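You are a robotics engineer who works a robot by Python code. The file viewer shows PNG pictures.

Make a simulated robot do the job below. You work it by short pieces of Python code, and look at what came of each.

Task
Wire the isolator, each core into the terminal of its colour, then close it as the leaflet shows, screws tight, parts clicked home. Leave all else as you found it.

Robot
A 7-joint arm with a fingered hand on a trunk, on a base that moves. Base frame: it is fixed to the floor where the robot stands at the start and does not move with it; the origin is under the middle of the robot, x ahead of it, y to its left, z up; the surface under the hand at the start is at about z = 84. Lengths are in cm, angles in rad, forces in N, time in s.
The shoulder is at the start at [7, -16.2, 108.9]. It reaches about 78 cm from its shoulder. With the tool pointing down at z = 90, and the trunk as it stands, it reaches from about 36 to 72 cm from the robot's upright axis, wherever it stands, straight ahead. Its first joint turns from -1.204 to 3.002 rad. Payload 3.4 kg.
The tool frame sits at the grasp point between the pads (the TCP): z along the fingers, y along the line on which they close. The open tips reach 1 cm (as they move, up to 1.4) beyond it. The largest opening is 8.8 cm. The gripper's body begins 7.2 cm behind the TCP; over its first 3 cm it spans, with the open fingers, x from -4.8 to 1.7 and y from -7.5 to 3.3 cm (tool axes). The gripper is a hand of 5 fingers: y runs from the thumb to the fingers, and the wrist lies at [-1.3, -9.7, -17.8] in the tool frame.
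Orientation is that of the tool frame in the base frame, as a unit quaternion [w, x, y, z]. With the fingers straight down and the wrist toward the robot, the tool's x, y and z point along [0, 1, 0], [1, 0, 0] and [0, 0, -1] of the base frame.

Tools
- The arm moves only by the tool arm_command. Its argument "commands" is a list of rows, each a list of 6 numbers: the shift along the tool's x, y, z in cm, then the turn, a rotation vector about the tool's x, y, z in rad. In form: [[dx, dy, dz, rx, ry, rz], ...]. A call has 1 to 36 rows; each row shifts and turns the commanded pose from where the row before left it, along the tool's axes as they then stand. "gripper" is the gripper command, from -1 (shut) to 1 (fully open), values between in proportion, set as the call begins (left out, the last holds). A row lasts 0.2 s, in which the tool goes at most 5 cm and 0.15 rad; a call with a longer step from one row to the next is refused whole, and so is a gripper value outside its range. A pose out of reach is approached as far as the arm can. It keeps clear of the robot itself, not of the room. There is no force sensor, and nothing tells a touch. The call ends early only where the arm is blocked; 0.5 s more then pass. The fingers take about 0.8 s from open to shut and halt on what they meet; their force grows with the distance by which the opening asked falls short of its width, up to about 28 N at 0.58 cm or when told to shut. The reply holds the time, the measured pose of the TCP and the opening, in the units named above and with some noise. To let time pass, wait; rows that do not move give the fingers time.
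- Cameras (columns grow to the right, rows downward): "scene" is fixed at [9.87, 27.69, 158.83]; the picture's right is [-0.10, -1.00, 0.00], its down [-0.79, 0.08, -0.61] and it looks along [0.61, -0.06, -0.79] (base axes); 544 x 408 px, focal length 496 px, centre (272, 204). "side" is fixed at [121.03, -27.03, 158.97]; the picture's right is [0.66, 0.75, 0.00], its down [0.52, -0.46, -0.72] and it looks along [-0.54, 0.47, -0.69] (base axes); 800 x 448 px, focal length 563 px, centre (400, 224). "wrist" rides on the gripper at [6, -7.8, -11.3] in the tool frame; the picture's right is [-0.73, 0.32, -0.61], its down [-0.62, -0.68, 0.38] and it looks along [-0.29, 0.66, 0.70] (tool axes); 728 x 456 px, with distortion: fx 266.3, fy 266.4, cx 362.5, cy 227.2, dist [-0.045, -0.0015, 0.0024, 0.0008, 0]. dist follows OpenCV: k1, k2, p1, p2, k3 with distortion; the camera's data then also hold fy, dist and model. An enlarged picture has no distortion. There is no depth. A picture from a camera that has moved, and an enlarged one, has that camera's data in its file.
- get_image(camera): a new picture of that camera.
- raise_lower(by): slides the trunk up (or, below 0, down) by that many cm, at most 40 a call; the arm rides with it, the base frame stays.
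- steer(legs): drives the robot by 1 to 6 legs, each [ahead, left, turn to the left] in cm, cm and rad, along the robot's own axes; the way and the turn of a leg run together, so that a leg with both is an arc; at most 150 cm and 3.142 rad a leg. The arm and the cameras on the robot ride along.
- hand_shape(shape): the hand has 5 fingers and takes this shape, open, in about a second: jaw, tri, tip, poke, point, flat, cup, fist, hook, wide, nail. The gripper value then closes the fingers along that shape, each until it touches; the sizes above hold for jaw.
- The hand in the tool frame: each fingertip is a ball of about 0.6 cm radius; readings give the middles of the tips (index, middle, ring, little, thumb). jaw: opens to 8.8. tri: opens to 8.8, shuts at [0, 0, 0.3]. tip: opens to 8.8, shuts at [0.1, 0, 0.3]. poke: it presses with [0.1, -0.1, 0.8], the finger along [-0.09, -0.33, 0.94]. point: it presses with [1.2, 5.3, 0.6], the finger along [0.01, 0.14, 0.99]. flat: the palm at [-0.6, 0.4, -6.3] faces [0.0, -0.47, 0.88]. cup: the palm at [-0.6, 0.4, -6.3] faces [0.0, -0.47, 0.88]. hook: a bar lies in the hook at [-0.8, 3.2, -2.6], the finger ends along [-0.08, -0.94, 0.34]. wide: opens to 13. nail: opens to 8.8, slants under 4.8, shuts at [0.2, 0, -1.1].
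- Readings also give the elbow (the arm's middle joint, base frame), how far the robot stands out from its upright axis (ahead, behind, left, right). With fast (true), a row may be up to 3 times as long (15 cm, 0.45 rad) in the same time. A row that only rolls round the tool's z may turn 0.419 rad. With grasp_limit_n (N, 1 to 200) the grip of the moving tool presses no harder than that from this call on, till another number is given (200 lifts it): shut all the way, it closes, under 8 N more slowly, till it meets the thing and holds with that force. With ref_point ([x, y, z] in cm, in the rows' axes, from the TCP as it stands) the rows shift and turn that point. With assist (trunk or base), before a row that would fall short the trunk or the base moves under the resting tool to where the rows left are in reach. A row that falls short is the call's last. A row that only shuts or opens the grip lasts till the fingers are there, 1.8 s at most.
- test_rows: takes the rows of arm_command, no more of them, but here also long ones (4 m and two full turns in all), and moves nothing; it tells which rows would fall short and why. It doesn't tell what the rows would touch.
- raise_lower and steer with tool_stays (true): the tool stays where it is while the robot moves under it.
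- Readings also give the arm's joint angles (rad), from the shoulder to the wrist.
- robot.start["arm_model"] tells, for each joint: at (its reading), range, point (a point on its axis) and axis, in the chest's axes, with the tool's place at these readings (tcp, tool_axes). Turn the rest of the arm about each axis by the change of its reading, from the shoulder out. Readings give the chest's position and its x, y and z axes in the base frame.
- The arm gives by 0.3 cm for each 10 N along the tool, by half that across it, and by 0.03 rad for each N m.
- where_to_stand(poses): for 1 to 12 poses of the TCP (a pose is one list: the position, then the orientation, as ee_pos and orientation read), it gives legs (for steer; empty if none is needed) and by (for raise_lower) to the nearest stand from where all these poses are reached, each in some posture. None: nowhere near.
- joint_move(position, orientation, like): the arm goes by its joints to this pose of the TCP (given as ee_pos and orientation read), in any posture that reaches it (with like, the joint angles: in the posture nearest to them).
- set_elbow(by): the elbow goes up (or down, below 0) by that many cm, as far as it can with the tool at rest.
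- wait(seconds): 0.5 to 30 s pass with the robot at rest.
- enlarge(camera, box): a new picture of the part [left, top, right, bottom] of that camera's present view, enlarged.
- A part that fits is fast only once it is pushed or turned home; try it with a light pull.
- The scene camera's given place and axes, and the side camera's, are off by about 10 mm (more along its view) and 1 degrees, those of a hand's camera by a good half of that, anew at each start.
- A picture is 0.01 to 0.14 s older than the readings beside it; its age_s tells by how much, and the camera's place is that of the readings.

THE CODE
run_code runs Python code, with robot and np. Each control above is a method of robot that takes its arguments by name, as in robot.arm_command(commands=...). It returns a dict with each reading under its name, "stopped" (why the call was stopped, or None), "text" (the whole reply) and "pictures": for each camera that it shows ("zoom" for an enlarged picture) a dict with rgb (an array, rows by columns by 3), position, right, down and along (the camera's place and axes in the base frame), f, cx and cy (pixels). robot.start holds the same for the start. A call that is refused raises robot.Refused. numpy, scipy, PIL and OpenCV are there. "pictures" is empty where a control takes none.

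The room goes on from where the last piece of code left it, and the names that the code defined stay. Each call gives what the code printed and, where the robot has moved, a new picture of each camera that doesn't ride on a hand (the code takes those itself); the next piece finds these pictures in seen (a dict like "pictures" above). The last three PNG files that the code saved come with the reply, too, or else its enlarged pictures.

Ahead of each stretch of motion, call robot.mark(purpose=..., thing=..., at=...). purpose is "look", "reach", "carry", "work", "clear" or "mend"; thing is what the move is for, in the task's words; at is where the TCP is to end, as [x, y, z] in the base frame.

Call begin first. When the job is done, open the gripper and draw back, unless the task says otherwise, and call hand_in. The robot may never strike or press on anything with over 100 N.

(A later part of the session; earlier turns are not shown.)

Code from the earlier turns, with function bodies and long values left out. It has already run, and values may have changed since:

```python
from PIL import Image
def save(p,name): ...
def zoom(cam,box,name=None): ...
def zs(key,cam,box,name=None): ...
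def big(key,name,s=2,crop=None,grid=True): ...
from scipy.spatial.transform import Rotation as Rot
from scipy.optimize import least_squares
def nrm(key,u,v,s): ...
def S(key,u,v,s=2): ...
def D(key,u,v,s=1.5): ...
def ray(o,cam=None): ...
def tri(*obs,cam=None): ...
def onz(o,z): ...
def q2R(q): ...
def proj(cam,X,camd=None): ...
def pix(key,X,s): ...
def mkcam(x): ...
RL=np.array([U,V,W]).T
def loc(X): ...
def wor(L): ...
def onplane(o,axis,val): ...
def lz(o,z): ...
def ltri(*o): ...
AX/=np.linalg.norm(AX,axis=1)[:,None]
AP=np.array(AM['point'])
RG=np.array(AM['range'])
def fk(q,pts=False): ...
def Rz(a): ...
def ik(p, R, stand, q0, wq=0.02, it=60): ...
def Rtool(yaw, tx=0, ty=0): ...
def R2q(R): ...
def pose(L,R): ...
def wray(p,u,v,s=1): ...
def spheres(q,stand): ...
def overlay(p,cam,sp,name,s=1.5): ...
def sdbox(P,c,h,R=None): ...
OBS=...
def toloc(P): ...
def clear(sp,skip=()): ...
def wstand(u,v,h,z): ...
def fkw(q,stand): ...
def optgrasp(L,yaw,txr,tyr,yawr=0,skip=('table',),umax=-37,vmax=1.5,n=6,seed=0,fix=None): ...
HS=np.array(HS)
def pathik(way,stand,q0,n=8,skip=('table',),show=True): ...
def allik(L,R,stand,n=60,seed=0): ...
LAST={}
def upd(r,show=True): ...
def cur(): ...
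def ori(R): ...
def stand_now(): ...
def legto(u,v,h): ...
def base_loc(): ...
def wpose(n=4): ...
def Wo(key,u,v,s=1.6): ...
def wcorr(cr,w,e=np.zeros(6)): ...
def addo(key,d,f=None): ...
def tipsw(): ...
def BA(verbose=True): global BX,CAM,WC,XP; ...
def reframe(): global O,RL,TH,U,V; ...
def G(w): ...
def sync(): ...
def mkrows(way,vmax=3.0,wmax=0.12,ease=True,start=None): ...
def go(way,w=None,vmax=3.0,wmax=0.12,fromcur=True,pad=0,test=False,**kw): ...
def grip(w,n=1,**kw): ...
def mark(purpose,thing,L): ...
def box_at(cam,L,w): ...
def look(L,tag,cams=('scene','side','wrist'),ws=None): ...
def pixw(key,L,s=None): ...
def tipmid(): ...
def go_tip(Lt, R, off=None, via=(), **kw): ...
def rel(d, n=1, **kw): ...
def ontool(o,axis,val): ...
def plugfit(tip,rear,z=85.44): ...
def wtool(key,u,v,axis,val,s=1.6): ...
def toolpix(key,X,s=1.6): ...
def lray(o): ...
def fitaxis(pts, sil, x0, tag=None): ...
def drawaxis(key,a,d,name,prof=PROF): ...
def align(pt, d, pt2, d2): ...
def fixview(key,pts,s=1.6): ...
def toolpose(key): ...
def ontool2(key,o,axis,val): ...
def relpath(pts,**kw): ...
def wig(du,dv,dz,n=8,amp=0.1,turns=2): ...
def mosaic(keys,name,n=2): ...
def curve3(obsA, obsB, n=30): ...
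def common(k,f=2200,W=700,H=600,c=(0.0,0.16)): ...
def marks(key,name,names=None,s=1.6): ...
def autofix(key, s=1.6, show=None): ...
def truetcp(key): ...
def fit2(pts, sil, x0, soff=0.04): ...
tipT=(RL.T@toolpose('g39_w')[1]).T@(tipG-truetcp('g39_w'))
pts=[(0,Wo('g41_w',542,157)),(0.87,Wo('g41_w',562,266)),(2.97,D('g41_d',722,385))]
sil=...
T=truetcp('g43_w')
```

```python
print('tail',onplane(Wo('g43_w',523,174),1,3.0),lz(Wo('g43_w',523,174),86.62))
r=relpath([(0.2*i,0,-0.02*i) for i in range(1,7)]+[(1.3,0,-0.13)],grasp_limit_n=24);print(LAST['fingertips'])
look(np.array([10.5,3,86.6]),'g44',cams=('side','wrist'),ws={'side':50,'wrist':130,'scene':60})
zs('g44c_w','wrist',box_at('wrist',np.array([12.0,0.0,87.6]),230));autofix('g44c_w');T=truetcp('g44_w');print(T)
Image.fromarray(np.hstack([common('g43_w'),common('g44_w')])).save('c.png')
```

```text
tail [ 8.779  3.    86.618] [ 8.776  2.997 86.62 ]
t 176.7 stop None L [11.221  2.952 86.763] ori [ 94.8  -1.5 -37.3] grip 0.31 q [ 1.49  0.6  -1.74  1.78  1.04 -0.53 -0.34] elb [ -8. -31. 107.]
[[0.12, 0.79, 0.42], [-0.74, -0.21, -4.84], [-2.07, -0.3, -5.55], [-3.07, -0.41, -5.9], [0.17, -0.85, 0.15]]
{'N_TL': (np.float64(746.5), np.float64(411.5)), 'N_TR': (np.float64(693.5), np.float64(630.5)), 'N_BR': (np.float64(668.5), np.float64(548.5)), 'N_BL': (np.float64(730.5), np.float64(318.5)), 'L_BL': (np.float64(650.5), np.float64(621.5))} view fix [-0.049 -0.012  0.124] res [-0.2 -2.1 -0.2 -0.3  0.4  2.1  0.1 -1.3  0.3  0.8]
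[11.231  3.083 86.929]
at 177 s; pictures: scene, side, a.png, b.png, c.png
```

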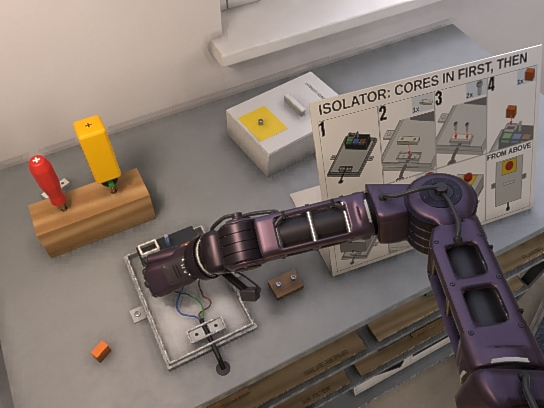

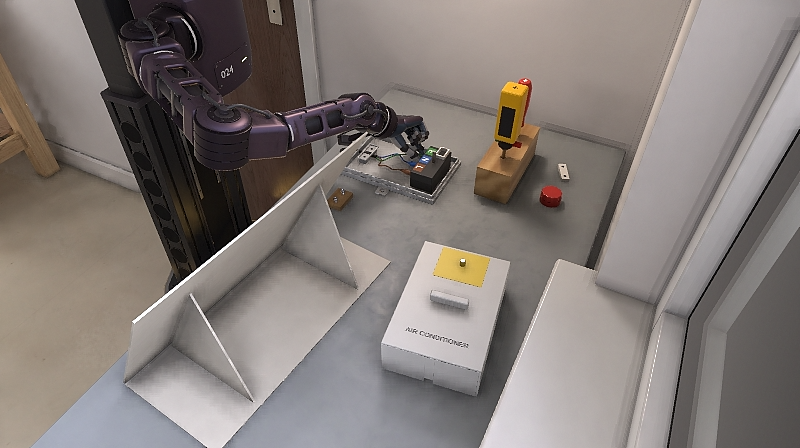

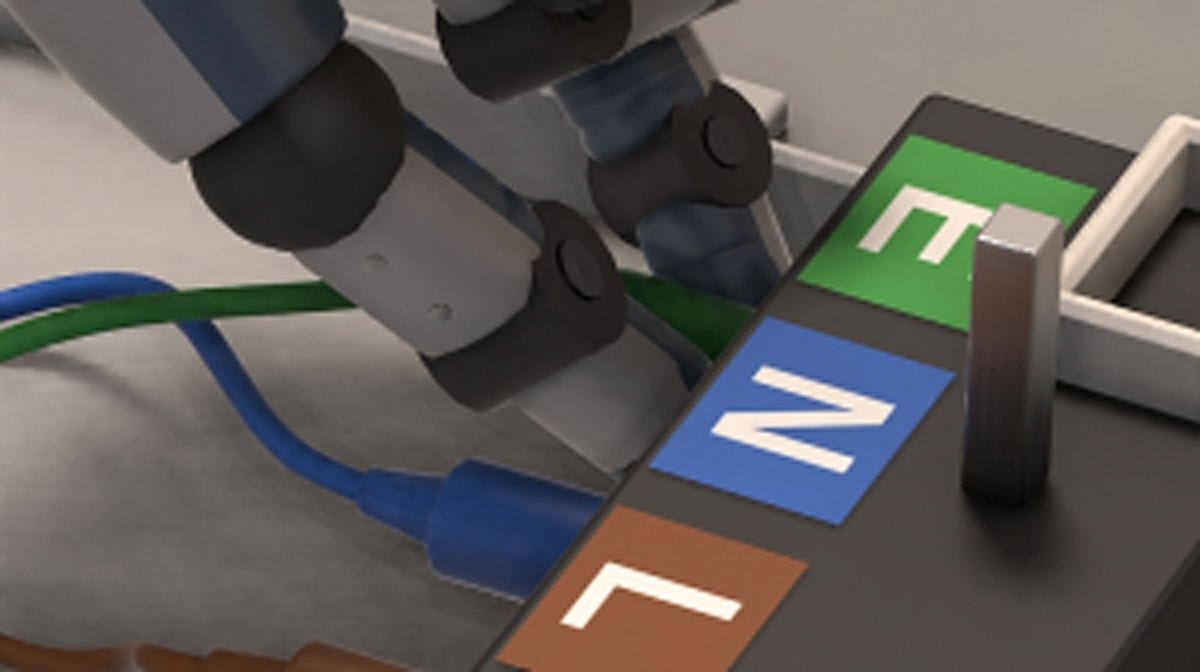

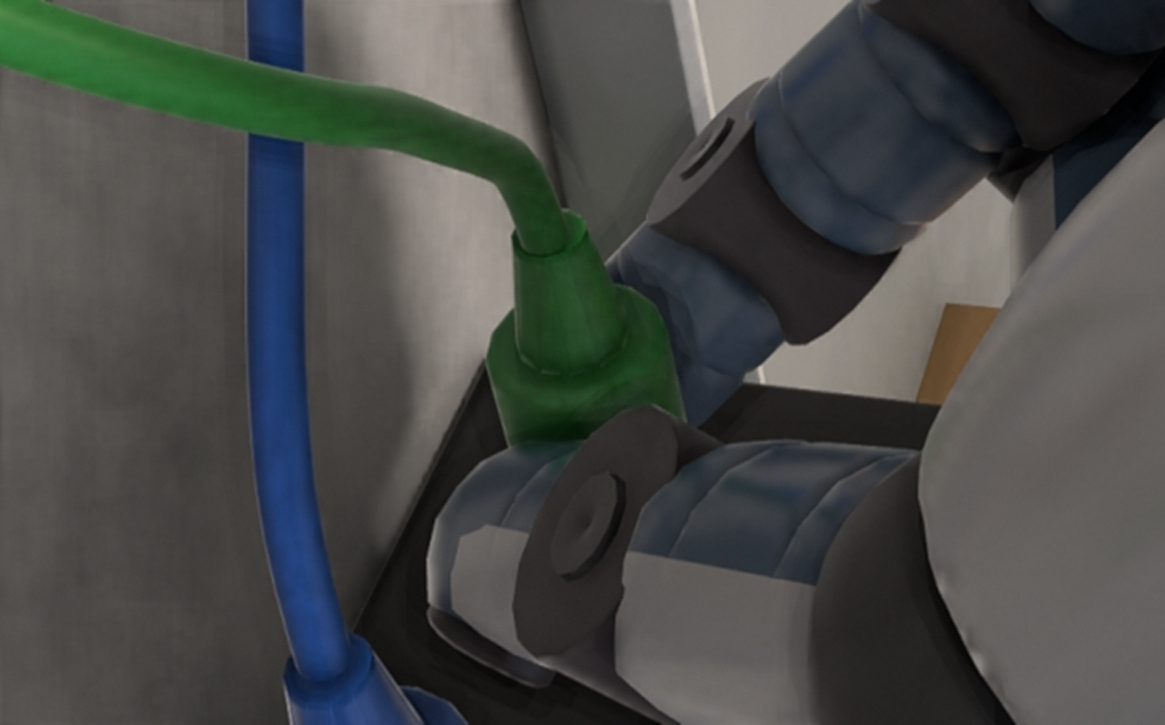

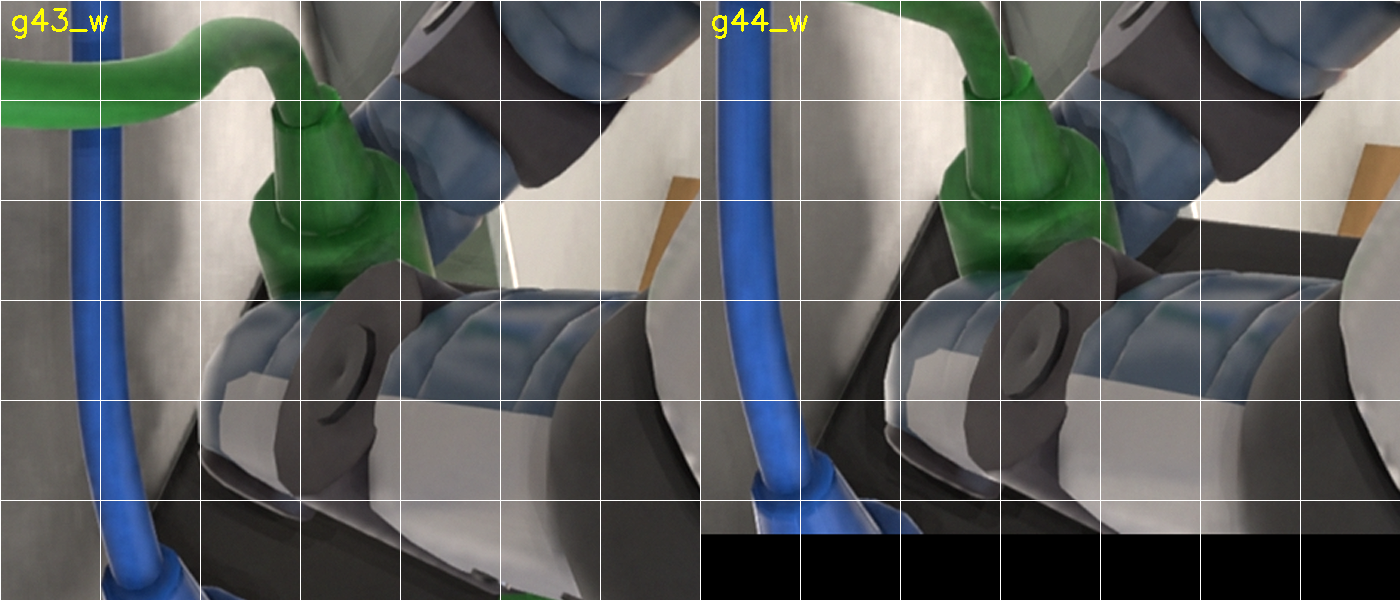

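```python
print('green tail',onplane(Wo('g44_w',549,234),1,3.0),lz(Wo('g44_w',549,234),86.64))
print('blue tail',onplane(Wo('g44_w',326,662),1,0.0),lz(Wo('g44_w',326,662),86.6))
```

```text
green tail [ 9.387  3.    86.695] [ 9.483  3.1   86.64 ]
blue tail [ 9.462  0.    86.607] [ 9.473  0.008 86.6  ]
at 177 s; pictures: none, as the robot has not moved
```

```python
r=relpath([(0.15,-0.02,-0.03),(0.3,-0.03,-0.06)]);print(LAST['fingertips'])
look(np.array([10.5,3,86.6]),'g45',cams=('wrist',),ws={'wrist':130})
zs('g45c_w','wrist',box_at('wrist',np.array([12.0,0.0,87.6]),230));autofix('g45c_w');print(truetcp('g45_w'))
```

```text
t 177.4 stop None L [11.387  3.014 86.783] ori [ 94.9  -1.6 -37.4] grip 0.36 q [ 1.49  0.59 -1.74  1.77  1.05 -0.53 -0.36] elb [ -8. -31. 106.]
[[0.12, 0.79, 0.42], [-0.74, -0.21, -4.84], [-2.07, -0.3, -5.55], [-3.07, -0.41, -5.9], [0.29, -0.76, 0.22]]
{'N_TL': (np.float64(747.5), np.float64(406.5)), 'N_TR': (np.float64(693.5), np.float64(629.5)), 'N_BR': (np.float64(669.5), np.float64(550.5)), 'N_BL': (np.float64(730.5), np.float64(315.5)), 'L_BL': (np.float64(649.5), np.float64(619.5))} view fix [0.026 0.026 0.107] res [-0.6  1.   0.1 -0.3 -0.4 -1.   0.2 -0.3  1.   0.8]
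[11.316  3.058 86.925]
at 177 s; pictures: scene, side, a.png
```

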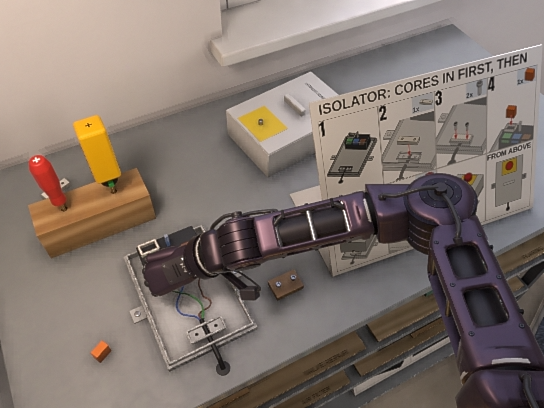

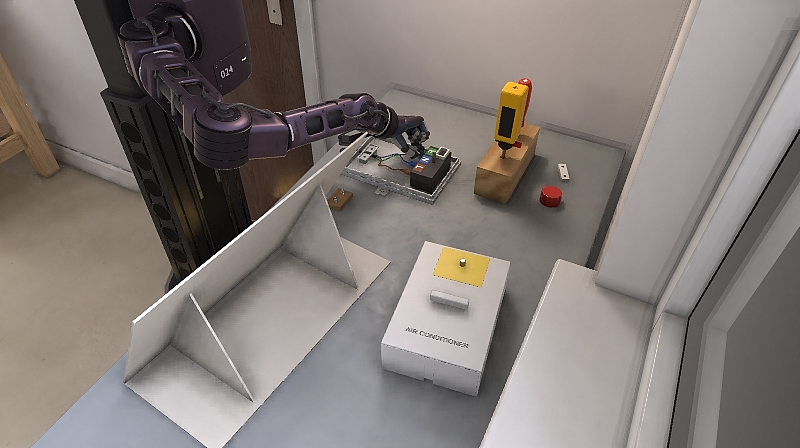

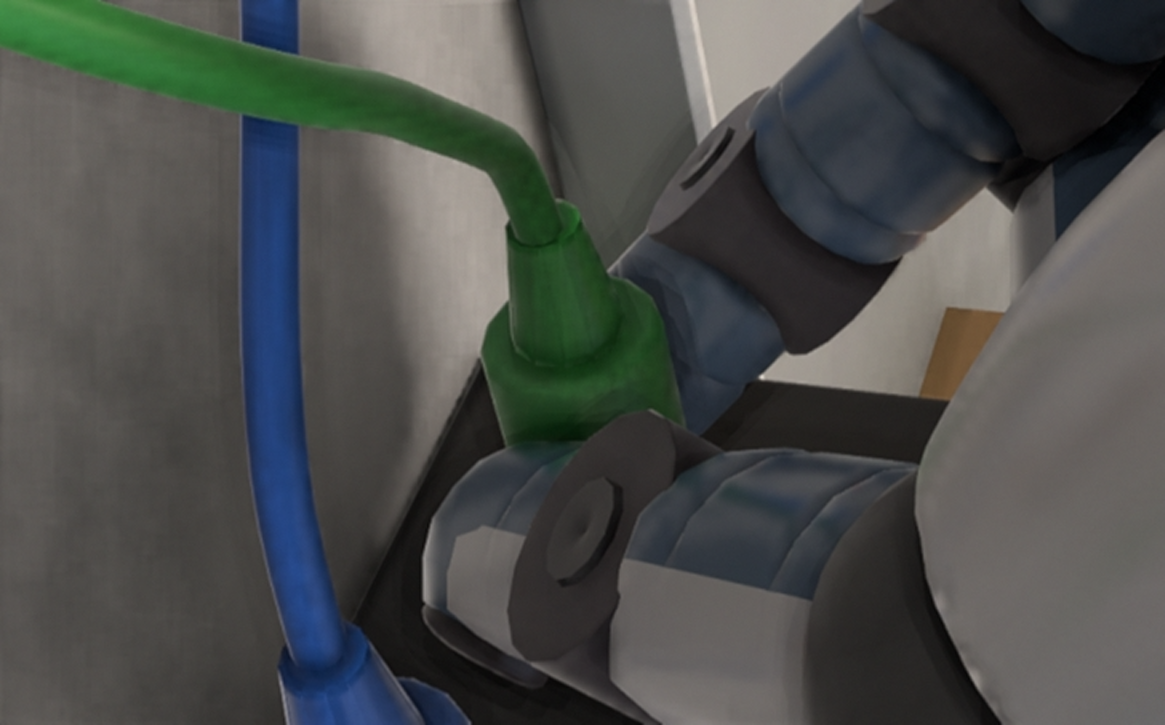

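```python
print('green tail',lz(Wo('g45_w',543,224),86.64))
r=relpath([(-0.33*i,0.005*i,0.055*i) for i in range(1,5)]);print(LAST['fingertips'])
look(np.array([10.5,3,86.6]),'g46',cams=('wrist',),ws={'wrist':130})
zs('g46c_w','wrist',box_at('wrist',np.array([12.0,0.0,87.6]),230));autofix('g46c_w');print(truetcp('g46_w'))
```

```text
green tail [ 9.408  3.059 86.64 ]
t 178.7 stop None L [11.121  3.025 86.643] ori [ 94.6  -1.4 -37.6] grip 0.36 q [ 1.48  0.61 -1.72  1.81  1.   -0.55 -0.31] elb [ -8. -31. 106.]
[[0.12, 0.79, 0.42], [-0.74, -0.21, -4.84], [-2.07, -0.3, -5.55], [-3.07, -0.41, -5.9], [0.02, -0.94, 0.21]]
{'N_TL': (np.float64(738.5), np.float64(398.5)), 'N_TR': (np.float64(685.5), np.float64(617.5)), 'N_BR': (np.float64(663.5), np.float64(538.5)), 'N_BL': (np.float64(723.5), np.float64(309.5)), 'L_TL': (np.float64(670.5), np.float64(684.5)), 'L_BL': (np.float64(645.5), np.float64(610.5))} view fix [-0.006 -0.055  0.163] res [-0.3 -0.7  0.8 -0.8  0.1  1.2 -0.  -1.1 -0.5  1.2  0.5  0. ]
[11.029  3.009 86.871]
at 179 s; pictures: scene, side, a.png
```

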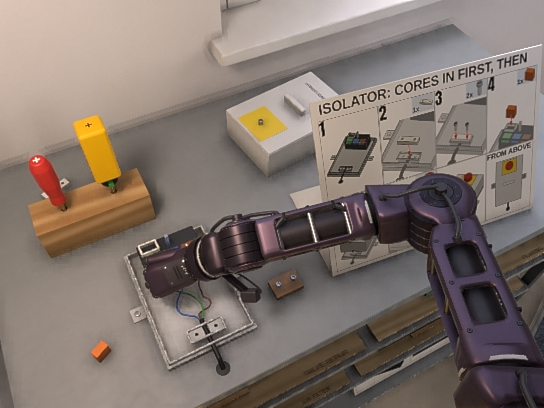

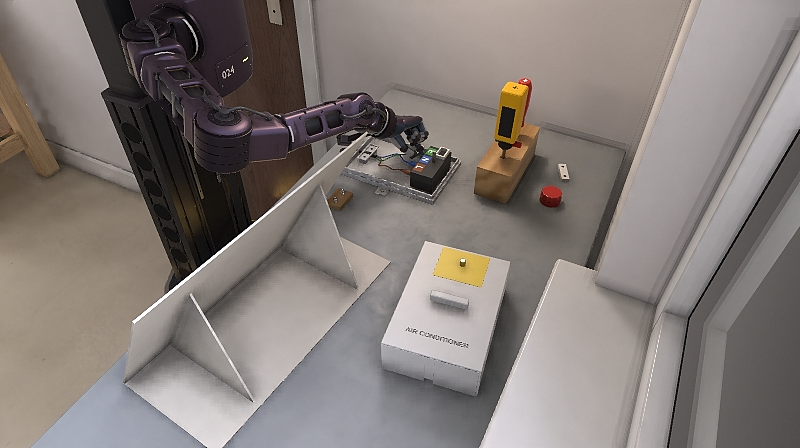

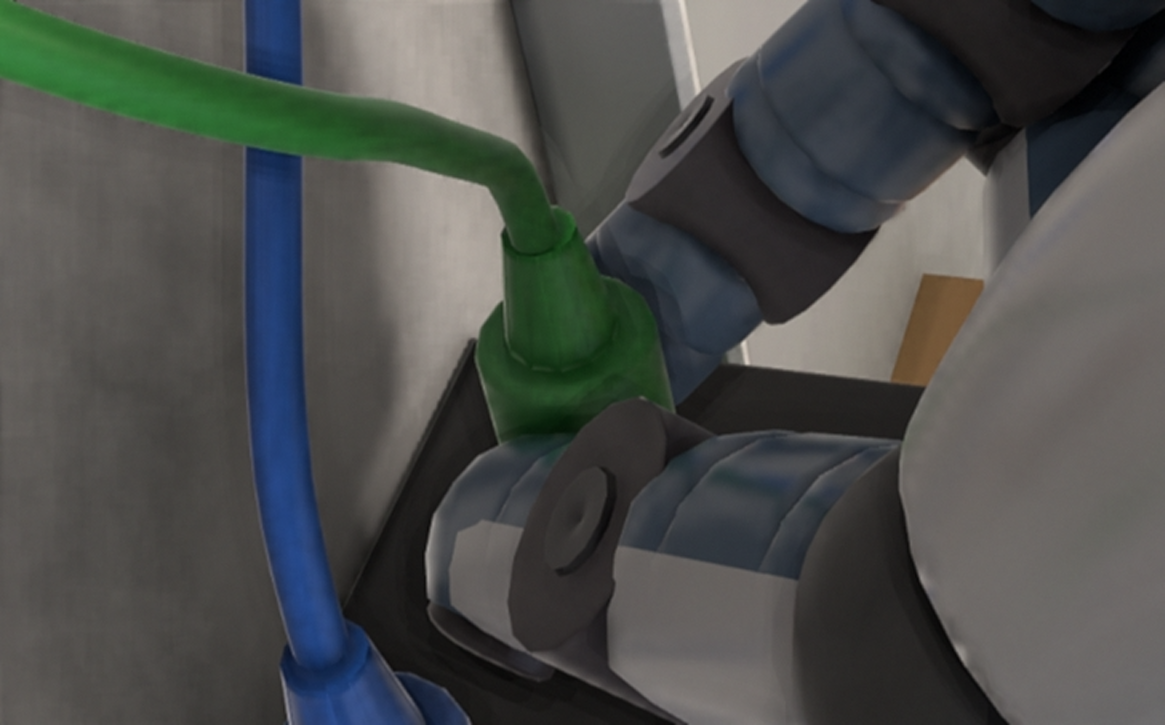

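```python
print('green tail',lz(Wo('g46_w',538,232),86.64))
print(OBS)
print(robot.start['arm_model'])
```

```text
green tail [ 9.476  3.036 86.64 ]
{'leaf': (array([  4.6  , -44.762,  97.586]), [np.float64(21.05264917415383), np.float64(15.040445214487503), 0.3], array([[-0.114,  0.49 , -0.864],
       [-0.993, -0.056,  0.099],
       [ 0.   ,  0.87 ,  0.493]])), 'leafrib': ([9, -30, 90], [9, 0.5, 6], array([[ 0.994,  0.11 ,  0.   ],
       [-0.11 ,  0.994, -0.   ],
       [-0.   ,  0.   ,  1.   ]])), 'wood': ([28.25, 9.2, 87.8], [3.5, 9.8, 3.5], None), 'yellow': ([28.4, 4.8, 99.8], [2.1, 2.1, 7.1], None), 'red': ([28.1, 13.5, 98], [1.45, 1.45, 5.8], None), 'wallL': ([0, 40, 100], [200, 11, 200], None), 'wallB': ([60, 0, 100], [10, 200, 200], None), 'sill': ([50, -74.4, 96.6], [4, 50, 1.6], None), 'table': ([20, -28, 82.35], [29.3, 57, 2], None), 'block': ([14.9, 0, 86.9], [2.4, 5, 1.9], None), 'cover': ([33.5, -32.6, 87.8], [7.4, 11.2, 3.5], array([[ 0.99 , -0.144,  0.   ],
       [ 0.144,  0.99 ,  0.   ],
       [ 0.   ,  0.   ,  1.   ]]))}
{'at': [2.15094, 0.32411, -1.70658, 1.49435, -1.62141, 1.40988, -1.96315], 'range': [[-1.15192, 2.96706], [-0.40143, 2.56563], [-2.56563, 2.56563], [0.03491, 2.51327], [-2.86234, 2.86234], [-1.41372, 1.41372], [-3.00197, 3.00197]], 'point': [[6.9, -9.4, 0.02], [6.9, -16.06, 0.02], [14.24, -19.01, 4.85], [32.34, -23.2, 16.28], [37.84, -16.69, 18.57], [44.9, -0.49, 20.32], [48.21, -0.5, 15.93]], 'axis': [[0.0, -1.0, 0.001], [0.5489, -0.0008, -0.8359], [0.7924, -0.3179, 0.5207], [-0.5078, 0.1291, 0.8517], [0.3976, 0.9122, 0.0987], [-0.7375, 0.3817, -0.5571], [0.6025, -0.0006, -0.7981]], 'slides': [False, False, False, False, False, False, False], 'tcp': [54.6, 0.75, 2.55], 'tool_axes': [[-0.0003, 1.0, -0.0009], [1.0, 0.0003, 0.0009],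 [0.0009, -0.0009, -1.0]]}
at 179 s; pictures: none, as the robot has not moved
```

```python
print(stand_now(),base_loc());print(HS)
barC=np.array([39.35,13.95,85.3])
import time
for h in (50,65,80,90):
    t0=time.time();print('heading',h)
    b=optgrasp(barC,-67,(-1,1),(-35,35),fix=[None,None,h,None],n=4,seed=1)
    print(round(time.time()-t0))
```

```text
(2.62, 14.4, np.float64(0.4443719182102842), 109.29) (array([-44.119,  -2.135]), np.float64(3.112043865667731))
[[  0.5    3.    -3.2    1.1 ]
 [  0.8    2.2   -6.3    1.4 ]
 [ -1.     2.6   -2.8    1.1 ]
 [ -2.5    2.4   -3.1    1.1 ]
 [ -3.9    1.8   -3.9    1.  ]
 [ -1.2    2.    -6.3    1.4 ]
 [ -3.4    1.4   -6.6    1.4 ]
 [ -0.2   -0.3   -7.7    2.1 ]
 [ -0.2   -2.2   -9.4    2.1 ]
 [ -0.2   -3.8  -10.8    2.1 ]
 [ -2.8   -0.3   -7.7    2.1 ]
 [ -2.8   -2.2   -9.4    2.1 ]
 [ -2.8   -3.8  -10.8    2.1 ]
 [  0.    -2.6   -3.2    1.1 ]
 [  0.    -4.2   -6.     1.6 ]
 [  0.    -4.8   -8.5    1.8 ]
 [ -1.26  -5.9  -12.8    3.7 ]
 [ -1.26  -7.6  -15.     3.7 ]
 [ -1.26  -9.7  -17.8    4.3 ]
 [  6.3   -8.7  -12.4    2.  ]
 [  3.5   -8.   -13.5    1.8 ]]
heading 50
 clr 0.8 q [ 1.57  0.15  1.57  0.58 -2.19 -1.22  1.5 ] stand [-37.    1.5  50.  101.9] ori [-67.  -1.  14.] {'wood': 1.1, 'red': 0.8, 'wallL': 3.6}
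 clr 0.8 q [ 1.57  0.15  1.57  0.58 -2.19 -1.22  1.5 ] stand [-37.    1.5  50.  101.9] ori [-67.  -1.  14.] {'wood': 1.1, 'red': 0.8, 'wallL': 3.6}
10
heading 65
 clr 1.9 q [ 1.57  0.41  1.57  0.74 -2.15 -1.2   1.32] stand [-37.    1.5  65.  102.3] ori [-67.  -1.   9.] {'wood': 1.9, 'red': 1.9, 'wallL': 3.1}
 clr 1.9 q [ 1.57  0.41  1.57  0.74 -2.15 -1.2   1.32] stand [-37.    1.5  65.  102.3] ori [-67.  -1.   9.] {'wood': 1.9, 'red': 1.9, 'wallL': 3.1}
14
heading 80
 clr 2.5 q [ 1.57  0.79  1.57  0.67 -2.16 -1.24  1.23] stand [-37.    1.5  80.  102.7] ori [-67.  -1.   4.] {'wood': 2.5, 'red': 2.5, 'wallL': 2.5}
 clr 2.5 q [ 1.57  0.79  1.57  0.67 -2.16 -1.24  1.23] stand [-37.    1.5  80.  102.7] ori [-67.  -1.   4.] {'wood': 2.5, 'red': 2.5, 'wallL': 2.5}
12
heading 90
 clr 2.6 q [ 1.47  1.05  1.42  0.6  -1.91 -1.33  1.16] stand [-37.    1.5  90.  101.8] ori [-67.  -0.   3.] {'wood': 2.7, 'red': 2.6, 'wallL': 2.6}
 clr 2.6 q [ 1.28  1.04  1.49  0.62 -1.79 -1.3   1.18] stand [-37.    1.5  90.  105.4] ori [-67.  -1.   4.] {'wood': 2.6, 'red': 2.6, 'wallL': 2.6}
16
at 179 s; pictures: none, as the robot has not moved
```

```python
def ikq3(L,R,stand,q3,q0):
    Rc=Rz(stand[2]);pc=np.array([stand[0],stand[1],stand[3]]);p=Rc.T@(wor(L)-pc);Rr=Rc.T@R
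    def res(q):
        pp,RR=fk(q);return np.r_[pp-p,Rot.from_matrix(RR@Rr.T).as_rotvec()*20,(q[2]-q3)*5]
    s=least_squares(res,np.clip(q0,RG[:,0]+.03,RG[:,1]-.03),bounds=(RG[:,0]+.02,RG[:,1]-.02));pp,RR,P,A=fk(s.x,True)
    return s.x,np.linalg.norm(s.fun),P@Rc.T+pc
for h,z,ty in [(85,103,3),(85,110,3),(95,103,3)]:
    st=wstand(-37,1.5,h,z);print('h',h,'z',z);q=np.array([1.57,0.79,1.57,0.67,-2.16,-1.24,1.23])
    for q3 in (1.57,1.0,0.5,0,-0.5,-1.0,-1.57):
        q,e,P=ikq3(barC,Rtool(-67,0,ty),st,q3,q);c=clear(spheres(q,st),('table',))
        print('  ',q.round(2),'e %.2f'%e,'elbow',loc(P[3]).round(0),'wrist',loc(P[5]).round(0),{k:round(float(v.min()),1) for k,v in c.items() if v.min()<4.1})
```

```text
h 85 z 103
   [ 1.56  0.92  1.57  0.63 -2.13 -1.26  1.21] e 0.00 elbow [  7.  21. 103.] wrist [ 34.  22. 103.] {'wood': 2.7, 'red': 2.5, 'wallL': 2.7}
   [ 1.31  0.93  1.28  0.67 -1.63 -1.39  1.13] e 1.48 elbow [  7.  21. 100.] wrist [ 33.  22. 103.] {'wood': 2.7, 'red': 2.3, 'wallL': 2.7}
   [ 1.27  0.93  1.24  0.67 -1.57 -1.39  1.13] e 3.87 elbow [ 7. 20. 99.] wrist [ 33.  22. 103.] {'wood': 2.9, 'red': 2.4, 'wallL': 2.6}
   [ 1.43  1.23  0.04  0.05 -0.53 -1.39  1.46] e 2.74 elbow [ 10.  15. 105.] wrist [ 35.  21. 102.] {'wood': 4.0, 'red': -0.3, 'wallL': 3.0}
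   [ 1.44  1.24 -0.5   0.05 -0.   -1.39  1.48] e 2.82 elbow [  9.  16. 104.] wrist [ 35.  21. 102.] {'wood': 4.0, 'red': 0.1, 'wallL': 3.1}
   [ 1.47  1.25 -1.03  0.05  0.5  -1.39  1.49] e 2.75 elbow [  9.  17. 103.] wrist [ 35.  21. 102.] {'wood': 3.9, 'red': 0.3, 'wallL': 3.1}
   [ 1.52  1.25 -1.62  0.05  1.04 -1.39  1.51] e 2.51 elbow [  9.  17. 102.] wrist [ 35.  21. 102.] {'wood': 3.9, 'red': 0.5, 'wallL': 3.0}
h 85 z 110
   [ 1.22  0.94  1.57  0.54 -1.82 -1.27  1.28] e 0.00 elbow [  7.  20. 105.] wrist [ 34.  22. 103.] {'wood': 2.7, 'red': 2.1, 'wallL': 2.7}
   [ 1.19  1.17  1.    0.05 -1.29 -1.38  1.54] e 0.49 elbow [ 10.  14. 108.] wrist [ 34.  22. 103.] {'wood': 3.1, 'red': 0.2, 'wallL': 2.4}
   [ 1.16  1.18  0.5   0.05 -0.77 -1.39  1.55] e 0.49 elbow [  9.  15. 108.] wrist [ 34.  22. 103.] {'wood': 3.1, 'red': 0.6, 'wallL': 2.4}
   [ 1.15  1.19  0.    0.05 -0.26 -1.39  1.56] e 0.49 elbow [  9.  16. 108.] wrist [ 34.  22. 103.] {'wood': 3.1, 'red': 0.9, 'wallL': 2.5}
   [ 1.16  1.2  -0.5   0.05  0.23 -1.39  1.58] e 0.49 elbow [  9.  17. 108.] wrist [ 34.  22. 103.] {'wood': 3.1, 'red': 1.2, 'wallL': 2.5}
   [ 1.19  1.21 -1.    0.05  0.7  -1.39  1.59] e 0.49 elbow [  9.  17. 107.] wrist [ 34.  22. 103.] {'wood': 3.1, 'red': 1.3, 'wallL': 2.4}
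   [ 1.22  1.22 -1.57  0.05  1.24 -1.38  1.6 ] e 0.49 elbow [  9.  17. 106.] wrist [ 34.  22. 103.] {'wood': 3.1, 'red': 1.3, 'wallL': 2.4}
h 95 z 103
   [ 1.54  1.19  1.57  0.54 -2.11 -1.26  1.21] e 0.00 elbow [  7.  21. 103.] wrist [ 34.  22. 103.] {'wood': 2.7, 'red': 2.5, 'wallL': 2.7}
   [ 1.4   1.42  1.03  0.05 -1.49 -1.39  1.42] e 1.14 elbow [  9.  15. 104.] wrist [ 34.  22. 103.] {'wood': 3.4, 'red': 0.1, 'wallL': 2.9}
   [ 1.3   1.44  0.53  0.05 -0.89 -1.39  1.42] e 1.49 elbow [  9.  16. 105.] wrist [ 34.  22. 103.] {'wood': 3.4, 'red': 0.4, 'wallL': 3.0}
   [ 1.25  1.45  0.01  0.05 -0.32 -1.39  1.43] e 1.69 elbow [  9.  17. 105.] wrist [ 34.  22. 102.] {'wood': 3.5, 'red': 0.7, 'wallL': 3.0}
   [ 1.26  1.46 -0.51  0.05  0.19 -1.39  1.45] e 1.71 elbow [  8.  18. 104.] wrist [ 34.  22. 102.] {'wood': 3.4, 'red': 1.0, 'wallL': 3.0}
   [ 1.34  1.47 -1.02  0.05  0.62 -1.39  1.46] e 1.60 elbow [  8.  18. 103.] wrist [ 34.  22. 102.] {'wood': 3.4, 'red': 1.2, 'wallL': 3.0}
   [ 1.47  1.47 -1.59  0.05  1.07 -1.39  1.47] e 1.38 elbow [  8.  18. 102.] wrist [ 34.  22. 102.] {'wood': 3.3, 'red': 1.4, 'wallL': 3.0}
at 179 s; pictures: none, as the robot has not moved
```

```python
for yaw,yr,ty in [(23,15,(20,62)),(23,15,(-62,-10)),(-67,8,(-60,60)),(113,8,(-60,60))]:
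    t0=time.time();print('yaw',yaw,ty)
    b=optgrasp(barC,yaw,(-4,4),ty,yawr=yr,n=6,seed=2)
    print(round(time.time()-t0))
```

```text
yaw 23 (20, 62)
 clr 2.0 q [ 0.89  1.35 -0.7   0.35  2.27 -1.09 -0.14] stand [-37.   -6.8  73.  102. ] ori [24.  4. 50.] {'wood': 2.0, 'yellow': 2.0}
 clr 1.9 q [ 0.94  1.15  0.01  0.35  1.45 -1.19 -0.07] stand [-37.   -8.2  69.6 102.6] ori [24.  4. 49.] {'wood': 1.9, 'yellow': 1.9, 'block': 3.6}
20
yaw 23 (-62, -10)
 clr 1.4 q [ 1.22  0.89  2.49  0.63  0.38  0.43 -2.92] stand [-37.    1.5  82.8 122.5] ori [  8.   4. -31.] {'wood': 1.4, 'red': 1.4, 'wallL': 2.5}
 clr 1.1 q [ 1.37  1.09 -2.01  0.35  1.29 -1.    0.49] stand [-41.    1.5  74.2 111.3] ori [  8.   4. -36.] {'wood': 1.1, 'red': 1.1, 'wallL': 2.0}
23
yaw -67 (-60, 60)
 clr 2.6 q [-1.07  2.03 -1.46  0.64 -2.78 -1.11  1.29] stand [-37.    1.5  93.8  99.7] ori [-65.  -1.   4.] {'wood': 2.6, 'red': 2.6, 'wallL': 2.6}
 clr -3.6 q [ 1.04  0.81  0.28  1.05 -0.42 -1.31  1.54] stand [-45.6   1.4  64.1  88.6] ori [-59.  -4.  50.] {'wood': -3.6, 'yellow': 3.4, 'red': -3.6, 'block': 2.1}
7
yaw 113 (-60, 60)
 clr -0.4 q [ 1.85  0.91  2.49  0.35 -1.76 -1.31 -2.41] stand [-37.  -11.4  68.2  98. ] ori [121.  -4. -37.] {'wood': -0.4, 'yellow': -0.4}
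 clr -0.6 q [2.79 1.32 2.31 0.35 0.59 1.31 0.78] stand [-37.  -10.6  86.   94.3] ori [121.  -4. -38.] {'wood': -0.6, 'yellow': -0.5, 'red': 4.1}
23
at 179 s; pictures: none, as the robot has not moved
```

```python
def jsim(qa,qb,stand,n=10,skip=('table',)):
    for t in np.linspace(0,1,n+1):
        q=qa*(1-t)+qb*t;pp,RR=fkw(q,stand);sp=spheres(q,stand);c=clear(sp,skip);P=fk(q,True)[2]@Rz(stand[2]).T+np.array([stand[0],stand[1],stand[3]])
        print('  %.1f'%t,'tcp',loc(pp).round(0),'zdir',(RL.T@RR[:,2]).round(1),'elb',loc(P[3]).round(0),{k:round(float(v.min()),1) for k,v in c.items() if v.min()<6})
q0=np.array(LAST['joint angles']);H=28
stA=stand_now();stA2=stA[:3]+(103+H,)
qa=pathik([(np.array([11,3,86.7+103+H-stA[3]]),Rtool(94,-1,-37)),(np.array([9,3,113.]),Rtool(85,0,-25)),(np.array([22,0,114.]),Rtool(10,0,0))],stA2,q0)
q=qa.copy();b0,h0=base_loc()
for t in np.linspace(0,1,7)[1:]:
    st=wstand(b0[0]*(1-t)-37*t,b0[1]*(1-t)+1.5*t,h0*(1-t)+85*t,103+H);q,e,P=ik(wor([22,0,114.]),Rtool(10,0,0),st,q);print(q.round(2),round(e,2),loc(P[3]).round(0))
qS=np.array([1.56,0.92,1.57,0.63,-2.13,-1.26,1.21]);stB=wstand(-37,1.5,85,103+H)
jsim(q,qS,stB)
q2=pathik([(np.array([22,0,114.]),Rtool(10,0,0)),(np.array([42,6,114.]),Rtool(-20,0,0))],stB,q)
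jsim(q2,qS,stB)
```

```text
[  9.   3. 113.] q [ 1.54  0.58 -1.58  1.83  1.23 -0.84 -0.2 ] err 0.00 elbow [ -8. -31. 130.] {}
   [ 22.   0. 114.] q [ 1.7   0.28 -1.79  1.17  1.25 -1.01  0.92] err 0.00 elbow [ -5. -22. 134.] {}
[ 1.76  0.68 -1.86  1.49  1.17 -1.05  1.08] 0.0 [ -2. -24. 135.]
[ 1.81  1.09 -1.87  1.74  1.08 -1.14  1.14] 0.0 [ -0. -26. 134.]
[ 1.44  1.52 -1.42  1.93  1.01 -1.27  1.09] 0.0 [  0. -26. 131.]
[ 0.68  2.04 -1.01  2.05  1.11 -0.86  1.27] 0.0 [ -1. -23. 141.]
[ 1.02  2.35 -1.44  2.09  1.13 -0.78  1.17] 0.0 [ -3. -21. 142.]
[-0.38  2.41 -1.82  2.06  1.94  0.76  1.07] 0.0 [  3.  12. 151.]
  0.0 tcp [ 22.  -0. 114.] zdir [-0.  0. -1.] elb [  3.  12. 151.] {}
  0.1 tcp [ 19.  13. 106.] zdir [-0.2  0.1 -1. ] elb [  5.   8. 148.] {'yellow': 4.4, 'red': 4.7}
  0.2 tcp [ 18.  28. 107.] zdir [-0.2  0.1 -1. ] elb [  7.   6. 145.] {'wallL': -2.1}
  0.3 tcp [ 21.  41. 116.] zdir [ 0.1  0.4 -0.9] elb [  9.   4. 141.] {'wallL': -12.4}
  0.4 tcp [ 26.  48. 134.] zdir [ 0.4  0.7 -0.6] elb [ 10.   4. 138.] {'wallL': -12.8}
  0.5 tcp [ 32.  42. 153.] zdir [ 0.7  0.7 -0.1] elb [ 10.   5. 135.] {'wallL': -12.0}
  0.6 tcp [ 40.  24. 163.] zdir [1.  0.3 0.1] elb [ 11.   7. 132.] {'wallL': -0.7}
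  0.7 tcp [ 46.   6. 157.] zdir [ 1.  -0.1 -0.1] elb [ 11.  10. 131.] {'wallB': 5.8}
  0.8 tcp [ 48.  -3. 140.] zdir [ 0.8 -0.2 -0.5] elb [ 10.  13. 129.] {'wallB': 2.5}
  0.9 tcp [ 46.   2. 123.] zdir [ 0.4 -0.1 -0.9] elb [  9.  17. 130.] {'wallB': 3.5}
  1.0 tcp [ 39.  14. 113.] zdir [ 0.  0. -1.] elb [  7.  21. 131.] {'wallL': 2.5}
   [ 42.   6. 114.] q [-1.1   2.13 -1.48  1.01  1.21  0.66  2.95] err 0.20 elbow [  8.  17. 137.] {}
  0.0 tcp [ 42.   6. 114.] zdir [ 0.  0. -1.] elb [  8.  17. 137.] {'wallB': 4.0}
  0.1 tcp [ 41.  11. 107.] zdir [-0.1  0.1 -1. ] elb [  9.  13. 138.] {'wallB': 4.9}
  0.2 tcp [ 41.  21. 106.] zdir [-0.   0.2 -1. ] elb [ 10.  10. 137.] {'wallL': 4.5, 'wallB': 5.0}
  0.3 tcp [ 43.  31. 112.] zdir [ 0.2  0.4 -0.9] elb [ 10.   8. 135.] {'wallL': -3.1, 'wallB': 3.4}
  0.4 tcp [ 46.  36. 124.] zdir [ 0.5  0.6 -0.7] elb [ 11.   7. 133.] {'wallL': -7.2, 'wallB': 1.4}
  0.5 tcp [ 49.  32. 137.] zdir [ 0.7  0.5 -0.4] elb [ 11.   7. 131.] {'wallL': -4.5, 'wallB': -0.4}
  0.6 tcp [ 52.  22. 144.] zdir [ 0.9  0.3 -0.2] elb [ 10.   9. 129.] {'wallL': -0.0, 'wallB': -1.3}
  0.7 tcp [ 53.  10. 142.] zdir [ 1.  -0.  -0.3] elb [ 10.  11. 128.] {'wallB': -1.3}
  0.8 tcp [ 51.   3. 132.] zdir [ 0.8 -0.2 -0.6] elb [ 10.  14. 127.] {'wallB': -0.1}
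  0.9 tcp [ 46.   5. 120.] zdir [ 0.5 -0.1 -0.9] elb [  9.  17. 128.] {'wallB': 3.0}
  1.0 tcp [ 39.  14. 113.] zdir [ 0.  0. -1.] elb [  7.  21. 131.] {'wallL': 2.5}
at 179 s; pictures: none, as the robot has not moved
```

```python
def ikm(L,R,stand,q0,wq=0.3,elbow=None):
    # least joint motion from q0
    Rc=Rz(stand[2]);pc=np.array([stand[0],stand[1],stand[3]]);p=Rc.T@(wor(L)-pc);Rr=Rc.T@R;q0=np.array(q0,float)
    q=np.clip(q0,RG[:,0]+.051,RG[:,1]-.051)
    for w in (wq,wq/20):
        qr=q.copy()
        def res(q):
            pp,RR=fk(q);return np.r_[pp-p,Rot.from_matrix(RR@Rr.T).as_rotvec()*20,w*(q-qr)*5]
        s=least_squares(res,q,bounds=(RG[:,0]+.05,RG[:,1]-.05),max_nfev=40);q=np.clip(s.x,RG[:,0]+.051,RG[:,1]-.051)
    P=fk(q,True)[2];return q,np.linalg.norm(s.fun[:6]),P@Rc.T+pc
def track(way,stands,q0,n=8,skip=('table',),show=True):
    q=np.array(q0,float)
    if not isinstance(stands,list): stands=[stands]*len(way)
    for (L0,R0),(L1,R1),s0,s1 in zip(way[:-1],way[1:],stands[:-1],stands[1:]):
        rv=Rot.from_matrix(R1@R0.T).as_rotvec();mn={};emax=0
        for t in np.linspace(0,1,n+1)[1:]:
            st=tuple(np.array(s0)*(1-t)+np.array(s1)*t)
            q,e,P=ikm(np.array(L0)*(1-t)+np.array(L1)*t,Rot.from_rotvec(rv*t).as_matrix()@R0,st,q);emax=max(e,emax)
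            for k,v in clear(spheres(q,st),skip).items(): mn[k]=min(mn.get(k,99),float(v.min()))
        if show: print('  ',np.round(L1,1),'q',q.round(2),'err %.2f'%emax,'elbow',loc(P[3]).round(0),{k:round(v,1) for k,v in mn.items() if v<4})
    return q
for Lm,ym in [((22,-4,114.),20),((24,-8,114.),10)]:
    Lm=np.array(Lm);print(Lm)
    qa=track([(np.array([11,3,86.7+103+H-stA[3]]),Rtool(94,-1,-37)),(np.array([9,3,113.]),Rtool(85,0,-25)),(Lm,Rtool(ym,0,0))],stA2,q0)
    qb=track([(Lm,Rtool(ym))]*4,[stA2,wstand(-41.7,-0.9,30,131),wstand(-39.4,.3,58,131),stB],qa)
    qc=track([(Lm,Rtool(ym)),(np.array([36,2,114.]),Rtool(0)),(np.array([43,5,114.]),Rtool(-20))],stB,qb)
```

```text
[ 22.  -4. 114.]
   [  9.   3. 113.] q [ 1.61  0.57 -1.67  1.83  1.25 -0.78 -0.17] err 0.00 elbow [ -8. -31. 132.] {}
   [ 22.  -4. 114.] q [ 1.59  0.43 -1.58  1.22  1.24 -1.02  0.6 ] err 0.00 elbow [ -6. -26. 132.] {}
   [ 22.  -4. 114.] q [ 1.61  1.24 -1.61  1.75  1.14 -1.09  0.79] err 0.00 elbow [ -3. -29. 132.] {}
   [ 22.  -4. 114.] q [ 1.63  2.07 -1.58  1.99  1.18 -1.09  0.67] err 0.00 elbow [ -4. -28. 130.] {}
   [ 22.  -4. 114.] q [ 1.73  2.51 -1.44  1.7   1.31 -1.36  0.28] err 5.58 elbow [ -2. -18. 128.] {}
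   [ 36.   2. 114.] q [ 1.93  2.25 -1.52  1.42  0.93 -1.31  0.6 ] err 4.12 elbow [  4. -11. 125.] {}
   [ 43.   5. 114.] q [ 1.95  1.89 -1.63  0.9   0.81 -1.29  0.85] err 0.00 elbow [  9.  -2. 128.] {'wallB': 2.9}
[ 24.  -8. 114.]
   [  9.   3. 113.] q [ 1.61  0.57 -1.67  1.83  1.25 -0.78 -0.17] err 0.00 elbow [ -8. -31. 132.] {}
   [ 24.  -8. 114.] q [ 1.58  0.45 -1.57  1.15  1.19 -1.05  0.69] err 0.00 elbow [ -6. -27. 132.] {}
   [ 24.  -8. 114.] q [ 1.6   1.27 -1.59  1.68  1.1  -1.13  0.87] err 0.00 elbow [ -3. -30. 131.] {}
   [ 24.  -8. 114.] q [ 1.61  2.09 -1.57  1.91  1.14 -1.11  0.75] err 0.00 elbow [ -5. -28. 131.] {}
   [ 24.  -8. 114.] q [ 1.74  2.51 -1.42  1.55  1.26 -1.36  0.3 ] err 5.51 elbow [ -2. -18. 128.] {}
   [ 36.   2. 114.] q [ 1.93  2.25 -1.52  1.42  0.93 -1.32  0.6 ] err 4.06 elbow [  4. -11. 125.] {}
   [ 43.   5. 114.] q [ 1.95  1.89 -1.63  0.9   0.81 -1.29  0.85] err 0.00 elbow [  9.  -2. 128.] {'wallB': 2.9}
at 179 s; pictures: none, as the robot has not moved
```

```python
CH=123.
stA2=stA[:3]+(CH,);stF=wstand(-37,1.5,60,CH)
Lm=np.array([22,-8,105.]);Rm=Rtool(20,0,0)
qa=track([(np.array([9,3,106.5]),Rtool(90,0,-25)),(Lm,Rm)],stA2,q0)
qb=track([(Lm,Rm)]*3,[stA2,wstand(-40.5,-0.3,31,CH),stF],qa)
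qS=np.array([1.57,0.79,1.57,0.67,-2.16,-1.24,1.23])
def dev(qa,qb,st,n=16):
    A,B=fkw(qa,st)[0],fkw(qb,st)[0];out=[]
    for t in np.linspace(0,1,n+1):
        p,R=fkw(qa*(1-t)+qb*t,st);s=np.clip((p-A)@(B-A)/((B-A)@(B-A)+1e-9),0,1);out.append((np.linalg.norm(p-A-s*(B-A)),min(A[2],B[2])-p[2],np.degrees(np.arccos(-R[2,2]))))
    return np.array(out).max(0).round(1)
print('direct',dev(qb,qS,stF));jsim(qb,qS,stF,n=8)
```

```text
[ 22.  -8. 105.] q [ 1.58  0.52 -1.61  1.26  1.27 -0.97  0.55] err 0.00 elbow [ -7. -29. 123.] {}
   [ 22.  -8. 105.] q [ 1.61  1.41 -1.63  1.82  1.16 -1.03  0.72] err 0.00 elbow [ -4. -32. 123.] {}
   [ 22.  -8. 105.] q [ 1.61  2.3  -1.59  2.03  1.25 -1.01  0.52] err 0.00 elbow [ -7. -29. 122.] {}
code183:11: RuntimeWarning: invalid value encountered in arccos
  p,R=fkw(qa*(1-t)+qb*t,st);s=np.clip((p-A)@(B-A)/((B-A)@(B-A)+1e-9),0,1);out.append((np.linalg.norm(p-A-s*(B-A)),min(A[2],B[2])-p[2],np.degrees(np.arccos(-R[2,2]))))
direct [53.8  0.   nan]
  0.0 tcp [ 22.  -8. 105.] zdir [-0. -0. -1.] elb [ -7. -29. 122.] {}
  0.1 tcp [ 34.  -9. 124.] zdir [ 0.6 -0.1 -0.8] elb [ -2. -26. 124.] {}
  0.2 tcp [ 36. -13. 144.] zdir [ 0.9 -0.2 -0.5] elb [  2. -23. 125.] {}
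  0.4 tcp [ 32. -23. 155.] zdir [ 0.9 -0.3 -0.2] elb [  5. -19. 126.] {}
  0.5 tcp [ 29. -33. 155.] zdir [ 0.9 -0.4 -0.2] elb [  8. -15. 126.] {}
  0.6 tcp [ 30. -40. 144.] zdir [ 0.8 -0.4 -0.5] elb [  9. -11. 126.] {}
  0.8 tcp [ 34. -37. 129.] zdir [ 0.6 -0.3 -0.7] elb [ 11.  -6. 125.] {}
  0.9 tcp [ 38. -28. 116.] zdir [ 0.3 -0.1 -0.9] elb [ 11.  -1. 124.] {}
  1.0 tcp [ 39. -13. 106.] zdir [ 0.1 -0.  -1. ] elb [ 11.   5. 123.] {'wallB': 4.0}
at 179 s; pictures: none, as the robot has not moved
```

```python
def dev(qa,qb,st,n=16):
    A,B=fkw(qa,st)[0],fkw(qb,st)[0];out=[]
    for t in np.linspace(0,1,n+1):
        p,R=fkw(qa*(1-t)+qb*t,st);s=np.clip((p-A)@(B-A)/((B-A)@(B-A)+1e-9),0,1);out.append((np.linalg.norm(p-A-s*(B-A)),min(A[2],B[2])-p[2],np.degrees(np.arccos(np.clip(-R[2,2],-1,1)))))
    return np.array(out).max(0).round(1)
CH=126.;stA2=stA[:3]+(CH,);stF=wstand(-42,-0.5,50,CH)
Lm=np.array([22,-8,108.5]);Rm=Rtool(20,0,0)
qa=track([(np.array([9,3,109.5]),Rtool(90,0,-25)),(Lm,Rm)],stA2,q0)
qb=track([(Lm,Rm)]*3,[stA2,wstand(-43,-1.3,27,CH),stF],qa)
pS,RS=fkw(qS,stF);print('q*',loc(pS),ori(RS))
for LE,yE in [((39,-20,108.5),-30),((38.5,-18,108.5),-30),((37,-22,108.5),-50),((40,-17,108.5),-20)]:
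    qE=track([(Lm,Rm),(np.array(LE),Rtool(yE))],stF,qb)
    print('direct',dev(qE,qS,stF))
jsim(qE,qS,stF,n=8)
```

```text
[ 22.   -8.  108.5] q [ 1.59  0.52 -1.61  1.26  1.28 -0.98  0.55] err 0.00 elbow [ -7. -29. 127.] {}
   [ 22.   -8.  108.5] q [ 1.62  1.22 -1.63  1.66  1.2  -1.02  0.67] err 0.00 elbow [ -5. -31. 127.] {}
   [ 22.   -8.  108.5] q [ 1.64  1.88 -1.61  1.84  1.22 -1.04  0.58] err 0.00 elbow [ -6. -30. 126.] {}
q* [ 30.337 -28.178 108.752] [-97.   -1.1   4. ]
   [ 39.  -20.  108.5] q [ 1.6   1.33 -1.62  0.58  1.16 -1.07  0.76] err 0.00 elbow [  4. -17. 126.] {}
direct [24.8  0.  37.7]
   [ 38.5 -18.  108.5] q [ 1.61  1.36 -1.62  0.71  1.11 -1.11  0.87] err 0.00 elbow [  3. -17. 126.] {}
direct [27.7  0.  41.9]
   [ 37.  -22.  108.5] q [ 1.6   1.34 -1.62  0.64  1.01 -1.26  1.14] err 0.00 elbow [  4. -17. 126.] {}
direct [25.3  0.  40. ]
   [ 40.  -17.  108.5] q [ 1.59  1.28 -1.61  0.53  1.26 -1.    0.57] err 0.00 elbow [  4. -15. 126.] {}
direct [24.   0.  35.7]
  0.0 tcp [ 40. -17. 109.] zdir [ 0. -0. -1.] elb [  4. -15. 126.] {'wallB': 5.9}
  0.1 tcp [ 43. -14. 116.] zdir [ 0.2 -0.  -1. ] elb [  5. -14. 127.] {'wallB': 3.3}
  0.2 tcp [ 45. -15. 124.] zdir [ 0.4 -0.  -0.9] elb [  5. -12. 128.] {'wallB': 2.4}
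  0.4 tcp [ 45. -18. 129.] zdir [ 0.5 -0.  -0.9] elb [  5. -11. 129.] {'wallB': 3.2}
  0.5 tcp [ 44. -22. 132.] zdir [ 0.6 -0.1 -0.8] elb [  5. -11. 129.] {'wallB': 5.4}
  0.6 tcp [ 41. -27. 130.] zdir [ 0.6 -0.1 -0.8] elb [  5. -10. 129.] {}
  0.8 tcp [ 38. -30. 124.] zdir [ 0.5 -0.1 -0.9] elb [  6.  -9. 128.] {}
  0.9 tcp [ 34. -31. 117.] zdir [ 0.3 -0.1 -1. ] elb [  6.  -8. 127.] {}
  1.0 tcp [ 30. -28. 109.] zdir [ 0.1 -0.  -1. ] elb [  6.  -6. 126.] {}
at 179 s; pictures: none, as the robot has not moved
```

```python
print(qS, barC)
stB=wstand(-37,1.5,80,102.7)
pp,RR=fkw(np.array(qS),stB);print(loc(pp),ori(RR))
st50=wstand(-42,-0.5,50,126)
qS_=np.array(qS)
print(loc(fkw(qS_,st50)[0]),ori(fkw(qS_,st50)[1]))
for q4 in (0.15,0.3,0.45,0.58):
    qa=np.array([1.6,1.33,-1.62,q4,1.16,-1.07,0.76])
    qb=qS_.copy()
    print(q4,dev(qa,qb,st50));qb[3]=q4;print('   ',dev(qa,qb,st50))
qa=np.array([1.6,1.33,-1.62,0.58,1.16,-1.07,0.76])
jsim(qa,qS_,st50)
print(AP,AX)
```

```text
[ 1.57  0.79  1.57  0.67 -2.16 -1.24  1.23] [39.35 13.95 85.3 ]
[39.485 13.699 85.452] [-67.   -1.1   4. ]
[ 30.337 -28.178 108.752] [-97.   -1.1   4. ]
0.15 [19.6  0.  27.6]
    [ 6.5  0.  10.5]
0.3 [20.   0.  30.7]
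    [12.2  0.  19. ]
0.45 [21.9  0.  34.4]
    [17.7  0.  27.6]
0.58 [24.8  0.  37.6]
    [23.1  0.  35. ]
  0.0 tcp [ 39. -20. 109.] zdir [-0. -0. -1.] elb [  4. -17. 126.] {}
  0.1 tcp [ 42. -18. 115.] zdir [ 0.2 -0.  -1. ] elb [  4. -15. 127.] {'wallB': 4.5}
  0.2 tcp [ 44. -17. 122.] zdir [ 0.3 -0.  -0.9] elb [  5. -14. 128.] {'wallB': 3.4}
  0.3 tcp [ 45. -18. 128.] zdir [ 0.5 -0.  -0.9] elb [  5. -13. 129.] {'wallB': 3.6}
  0.4 tcp [ 44. -21. 131.] zdir [ 0.6 -0.1 -0.8] elb [  5. -12. 129.] {'wallB': 4.8}
  0.5 tcp [ 43. -25. 133.] zdir [ 0.6 -0.1 -0.8] elb [  5. -11. 129.] {}
  0.6 tcp [ 41. -28. 131.] zdir [ 0.6 -0.1 -0.8] elb [  5. -10. 129.] {}
  0.7 tcp [ 38. -31. 127.] zdir [ 0.5 -0.1 -0.8] elb [  5. -10. 129.] {}
  0.8 tcp [ 36. -32. 122.] zdir [ 0.4 -0.1 -0.9] elb [  6.  -9. 128.] {}
  0.9 tcp [ 33. -31. 115.] zdir [ 0.3 -0.1 -1. ] elb [  6.  -7. 127.] {}
  1.0 tcp [ 30. -28. 109.] zdir [ 0.1 -0.  -1. ] elb [  6.  -6. 126.] {}
[[  6.9   -9.4    0.02]
 [  6.9  -16.06   0.02]
 [ 14.24 -19.01   4.85]
 [ 32.34 -23.2   16.28]
 [ 37.84 -16.69  18.57]
 [ 44.9   -0.49  20.32]
 [ 48.21  -0.5   15.93]] [[ 0.    -1.     0.001]
 [ 0.549 -0.001 -0.836]
 [ 0.792 -0.318  0.521]
 [-0.508  0.129  0.852]
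 [ 0.398  0.912  0.099]
 [-0.738  0.382 -0.557]
 [ 0.603 -0.001 -0.798]]
at 179 s; pictures: none, as the robot has not moved
```

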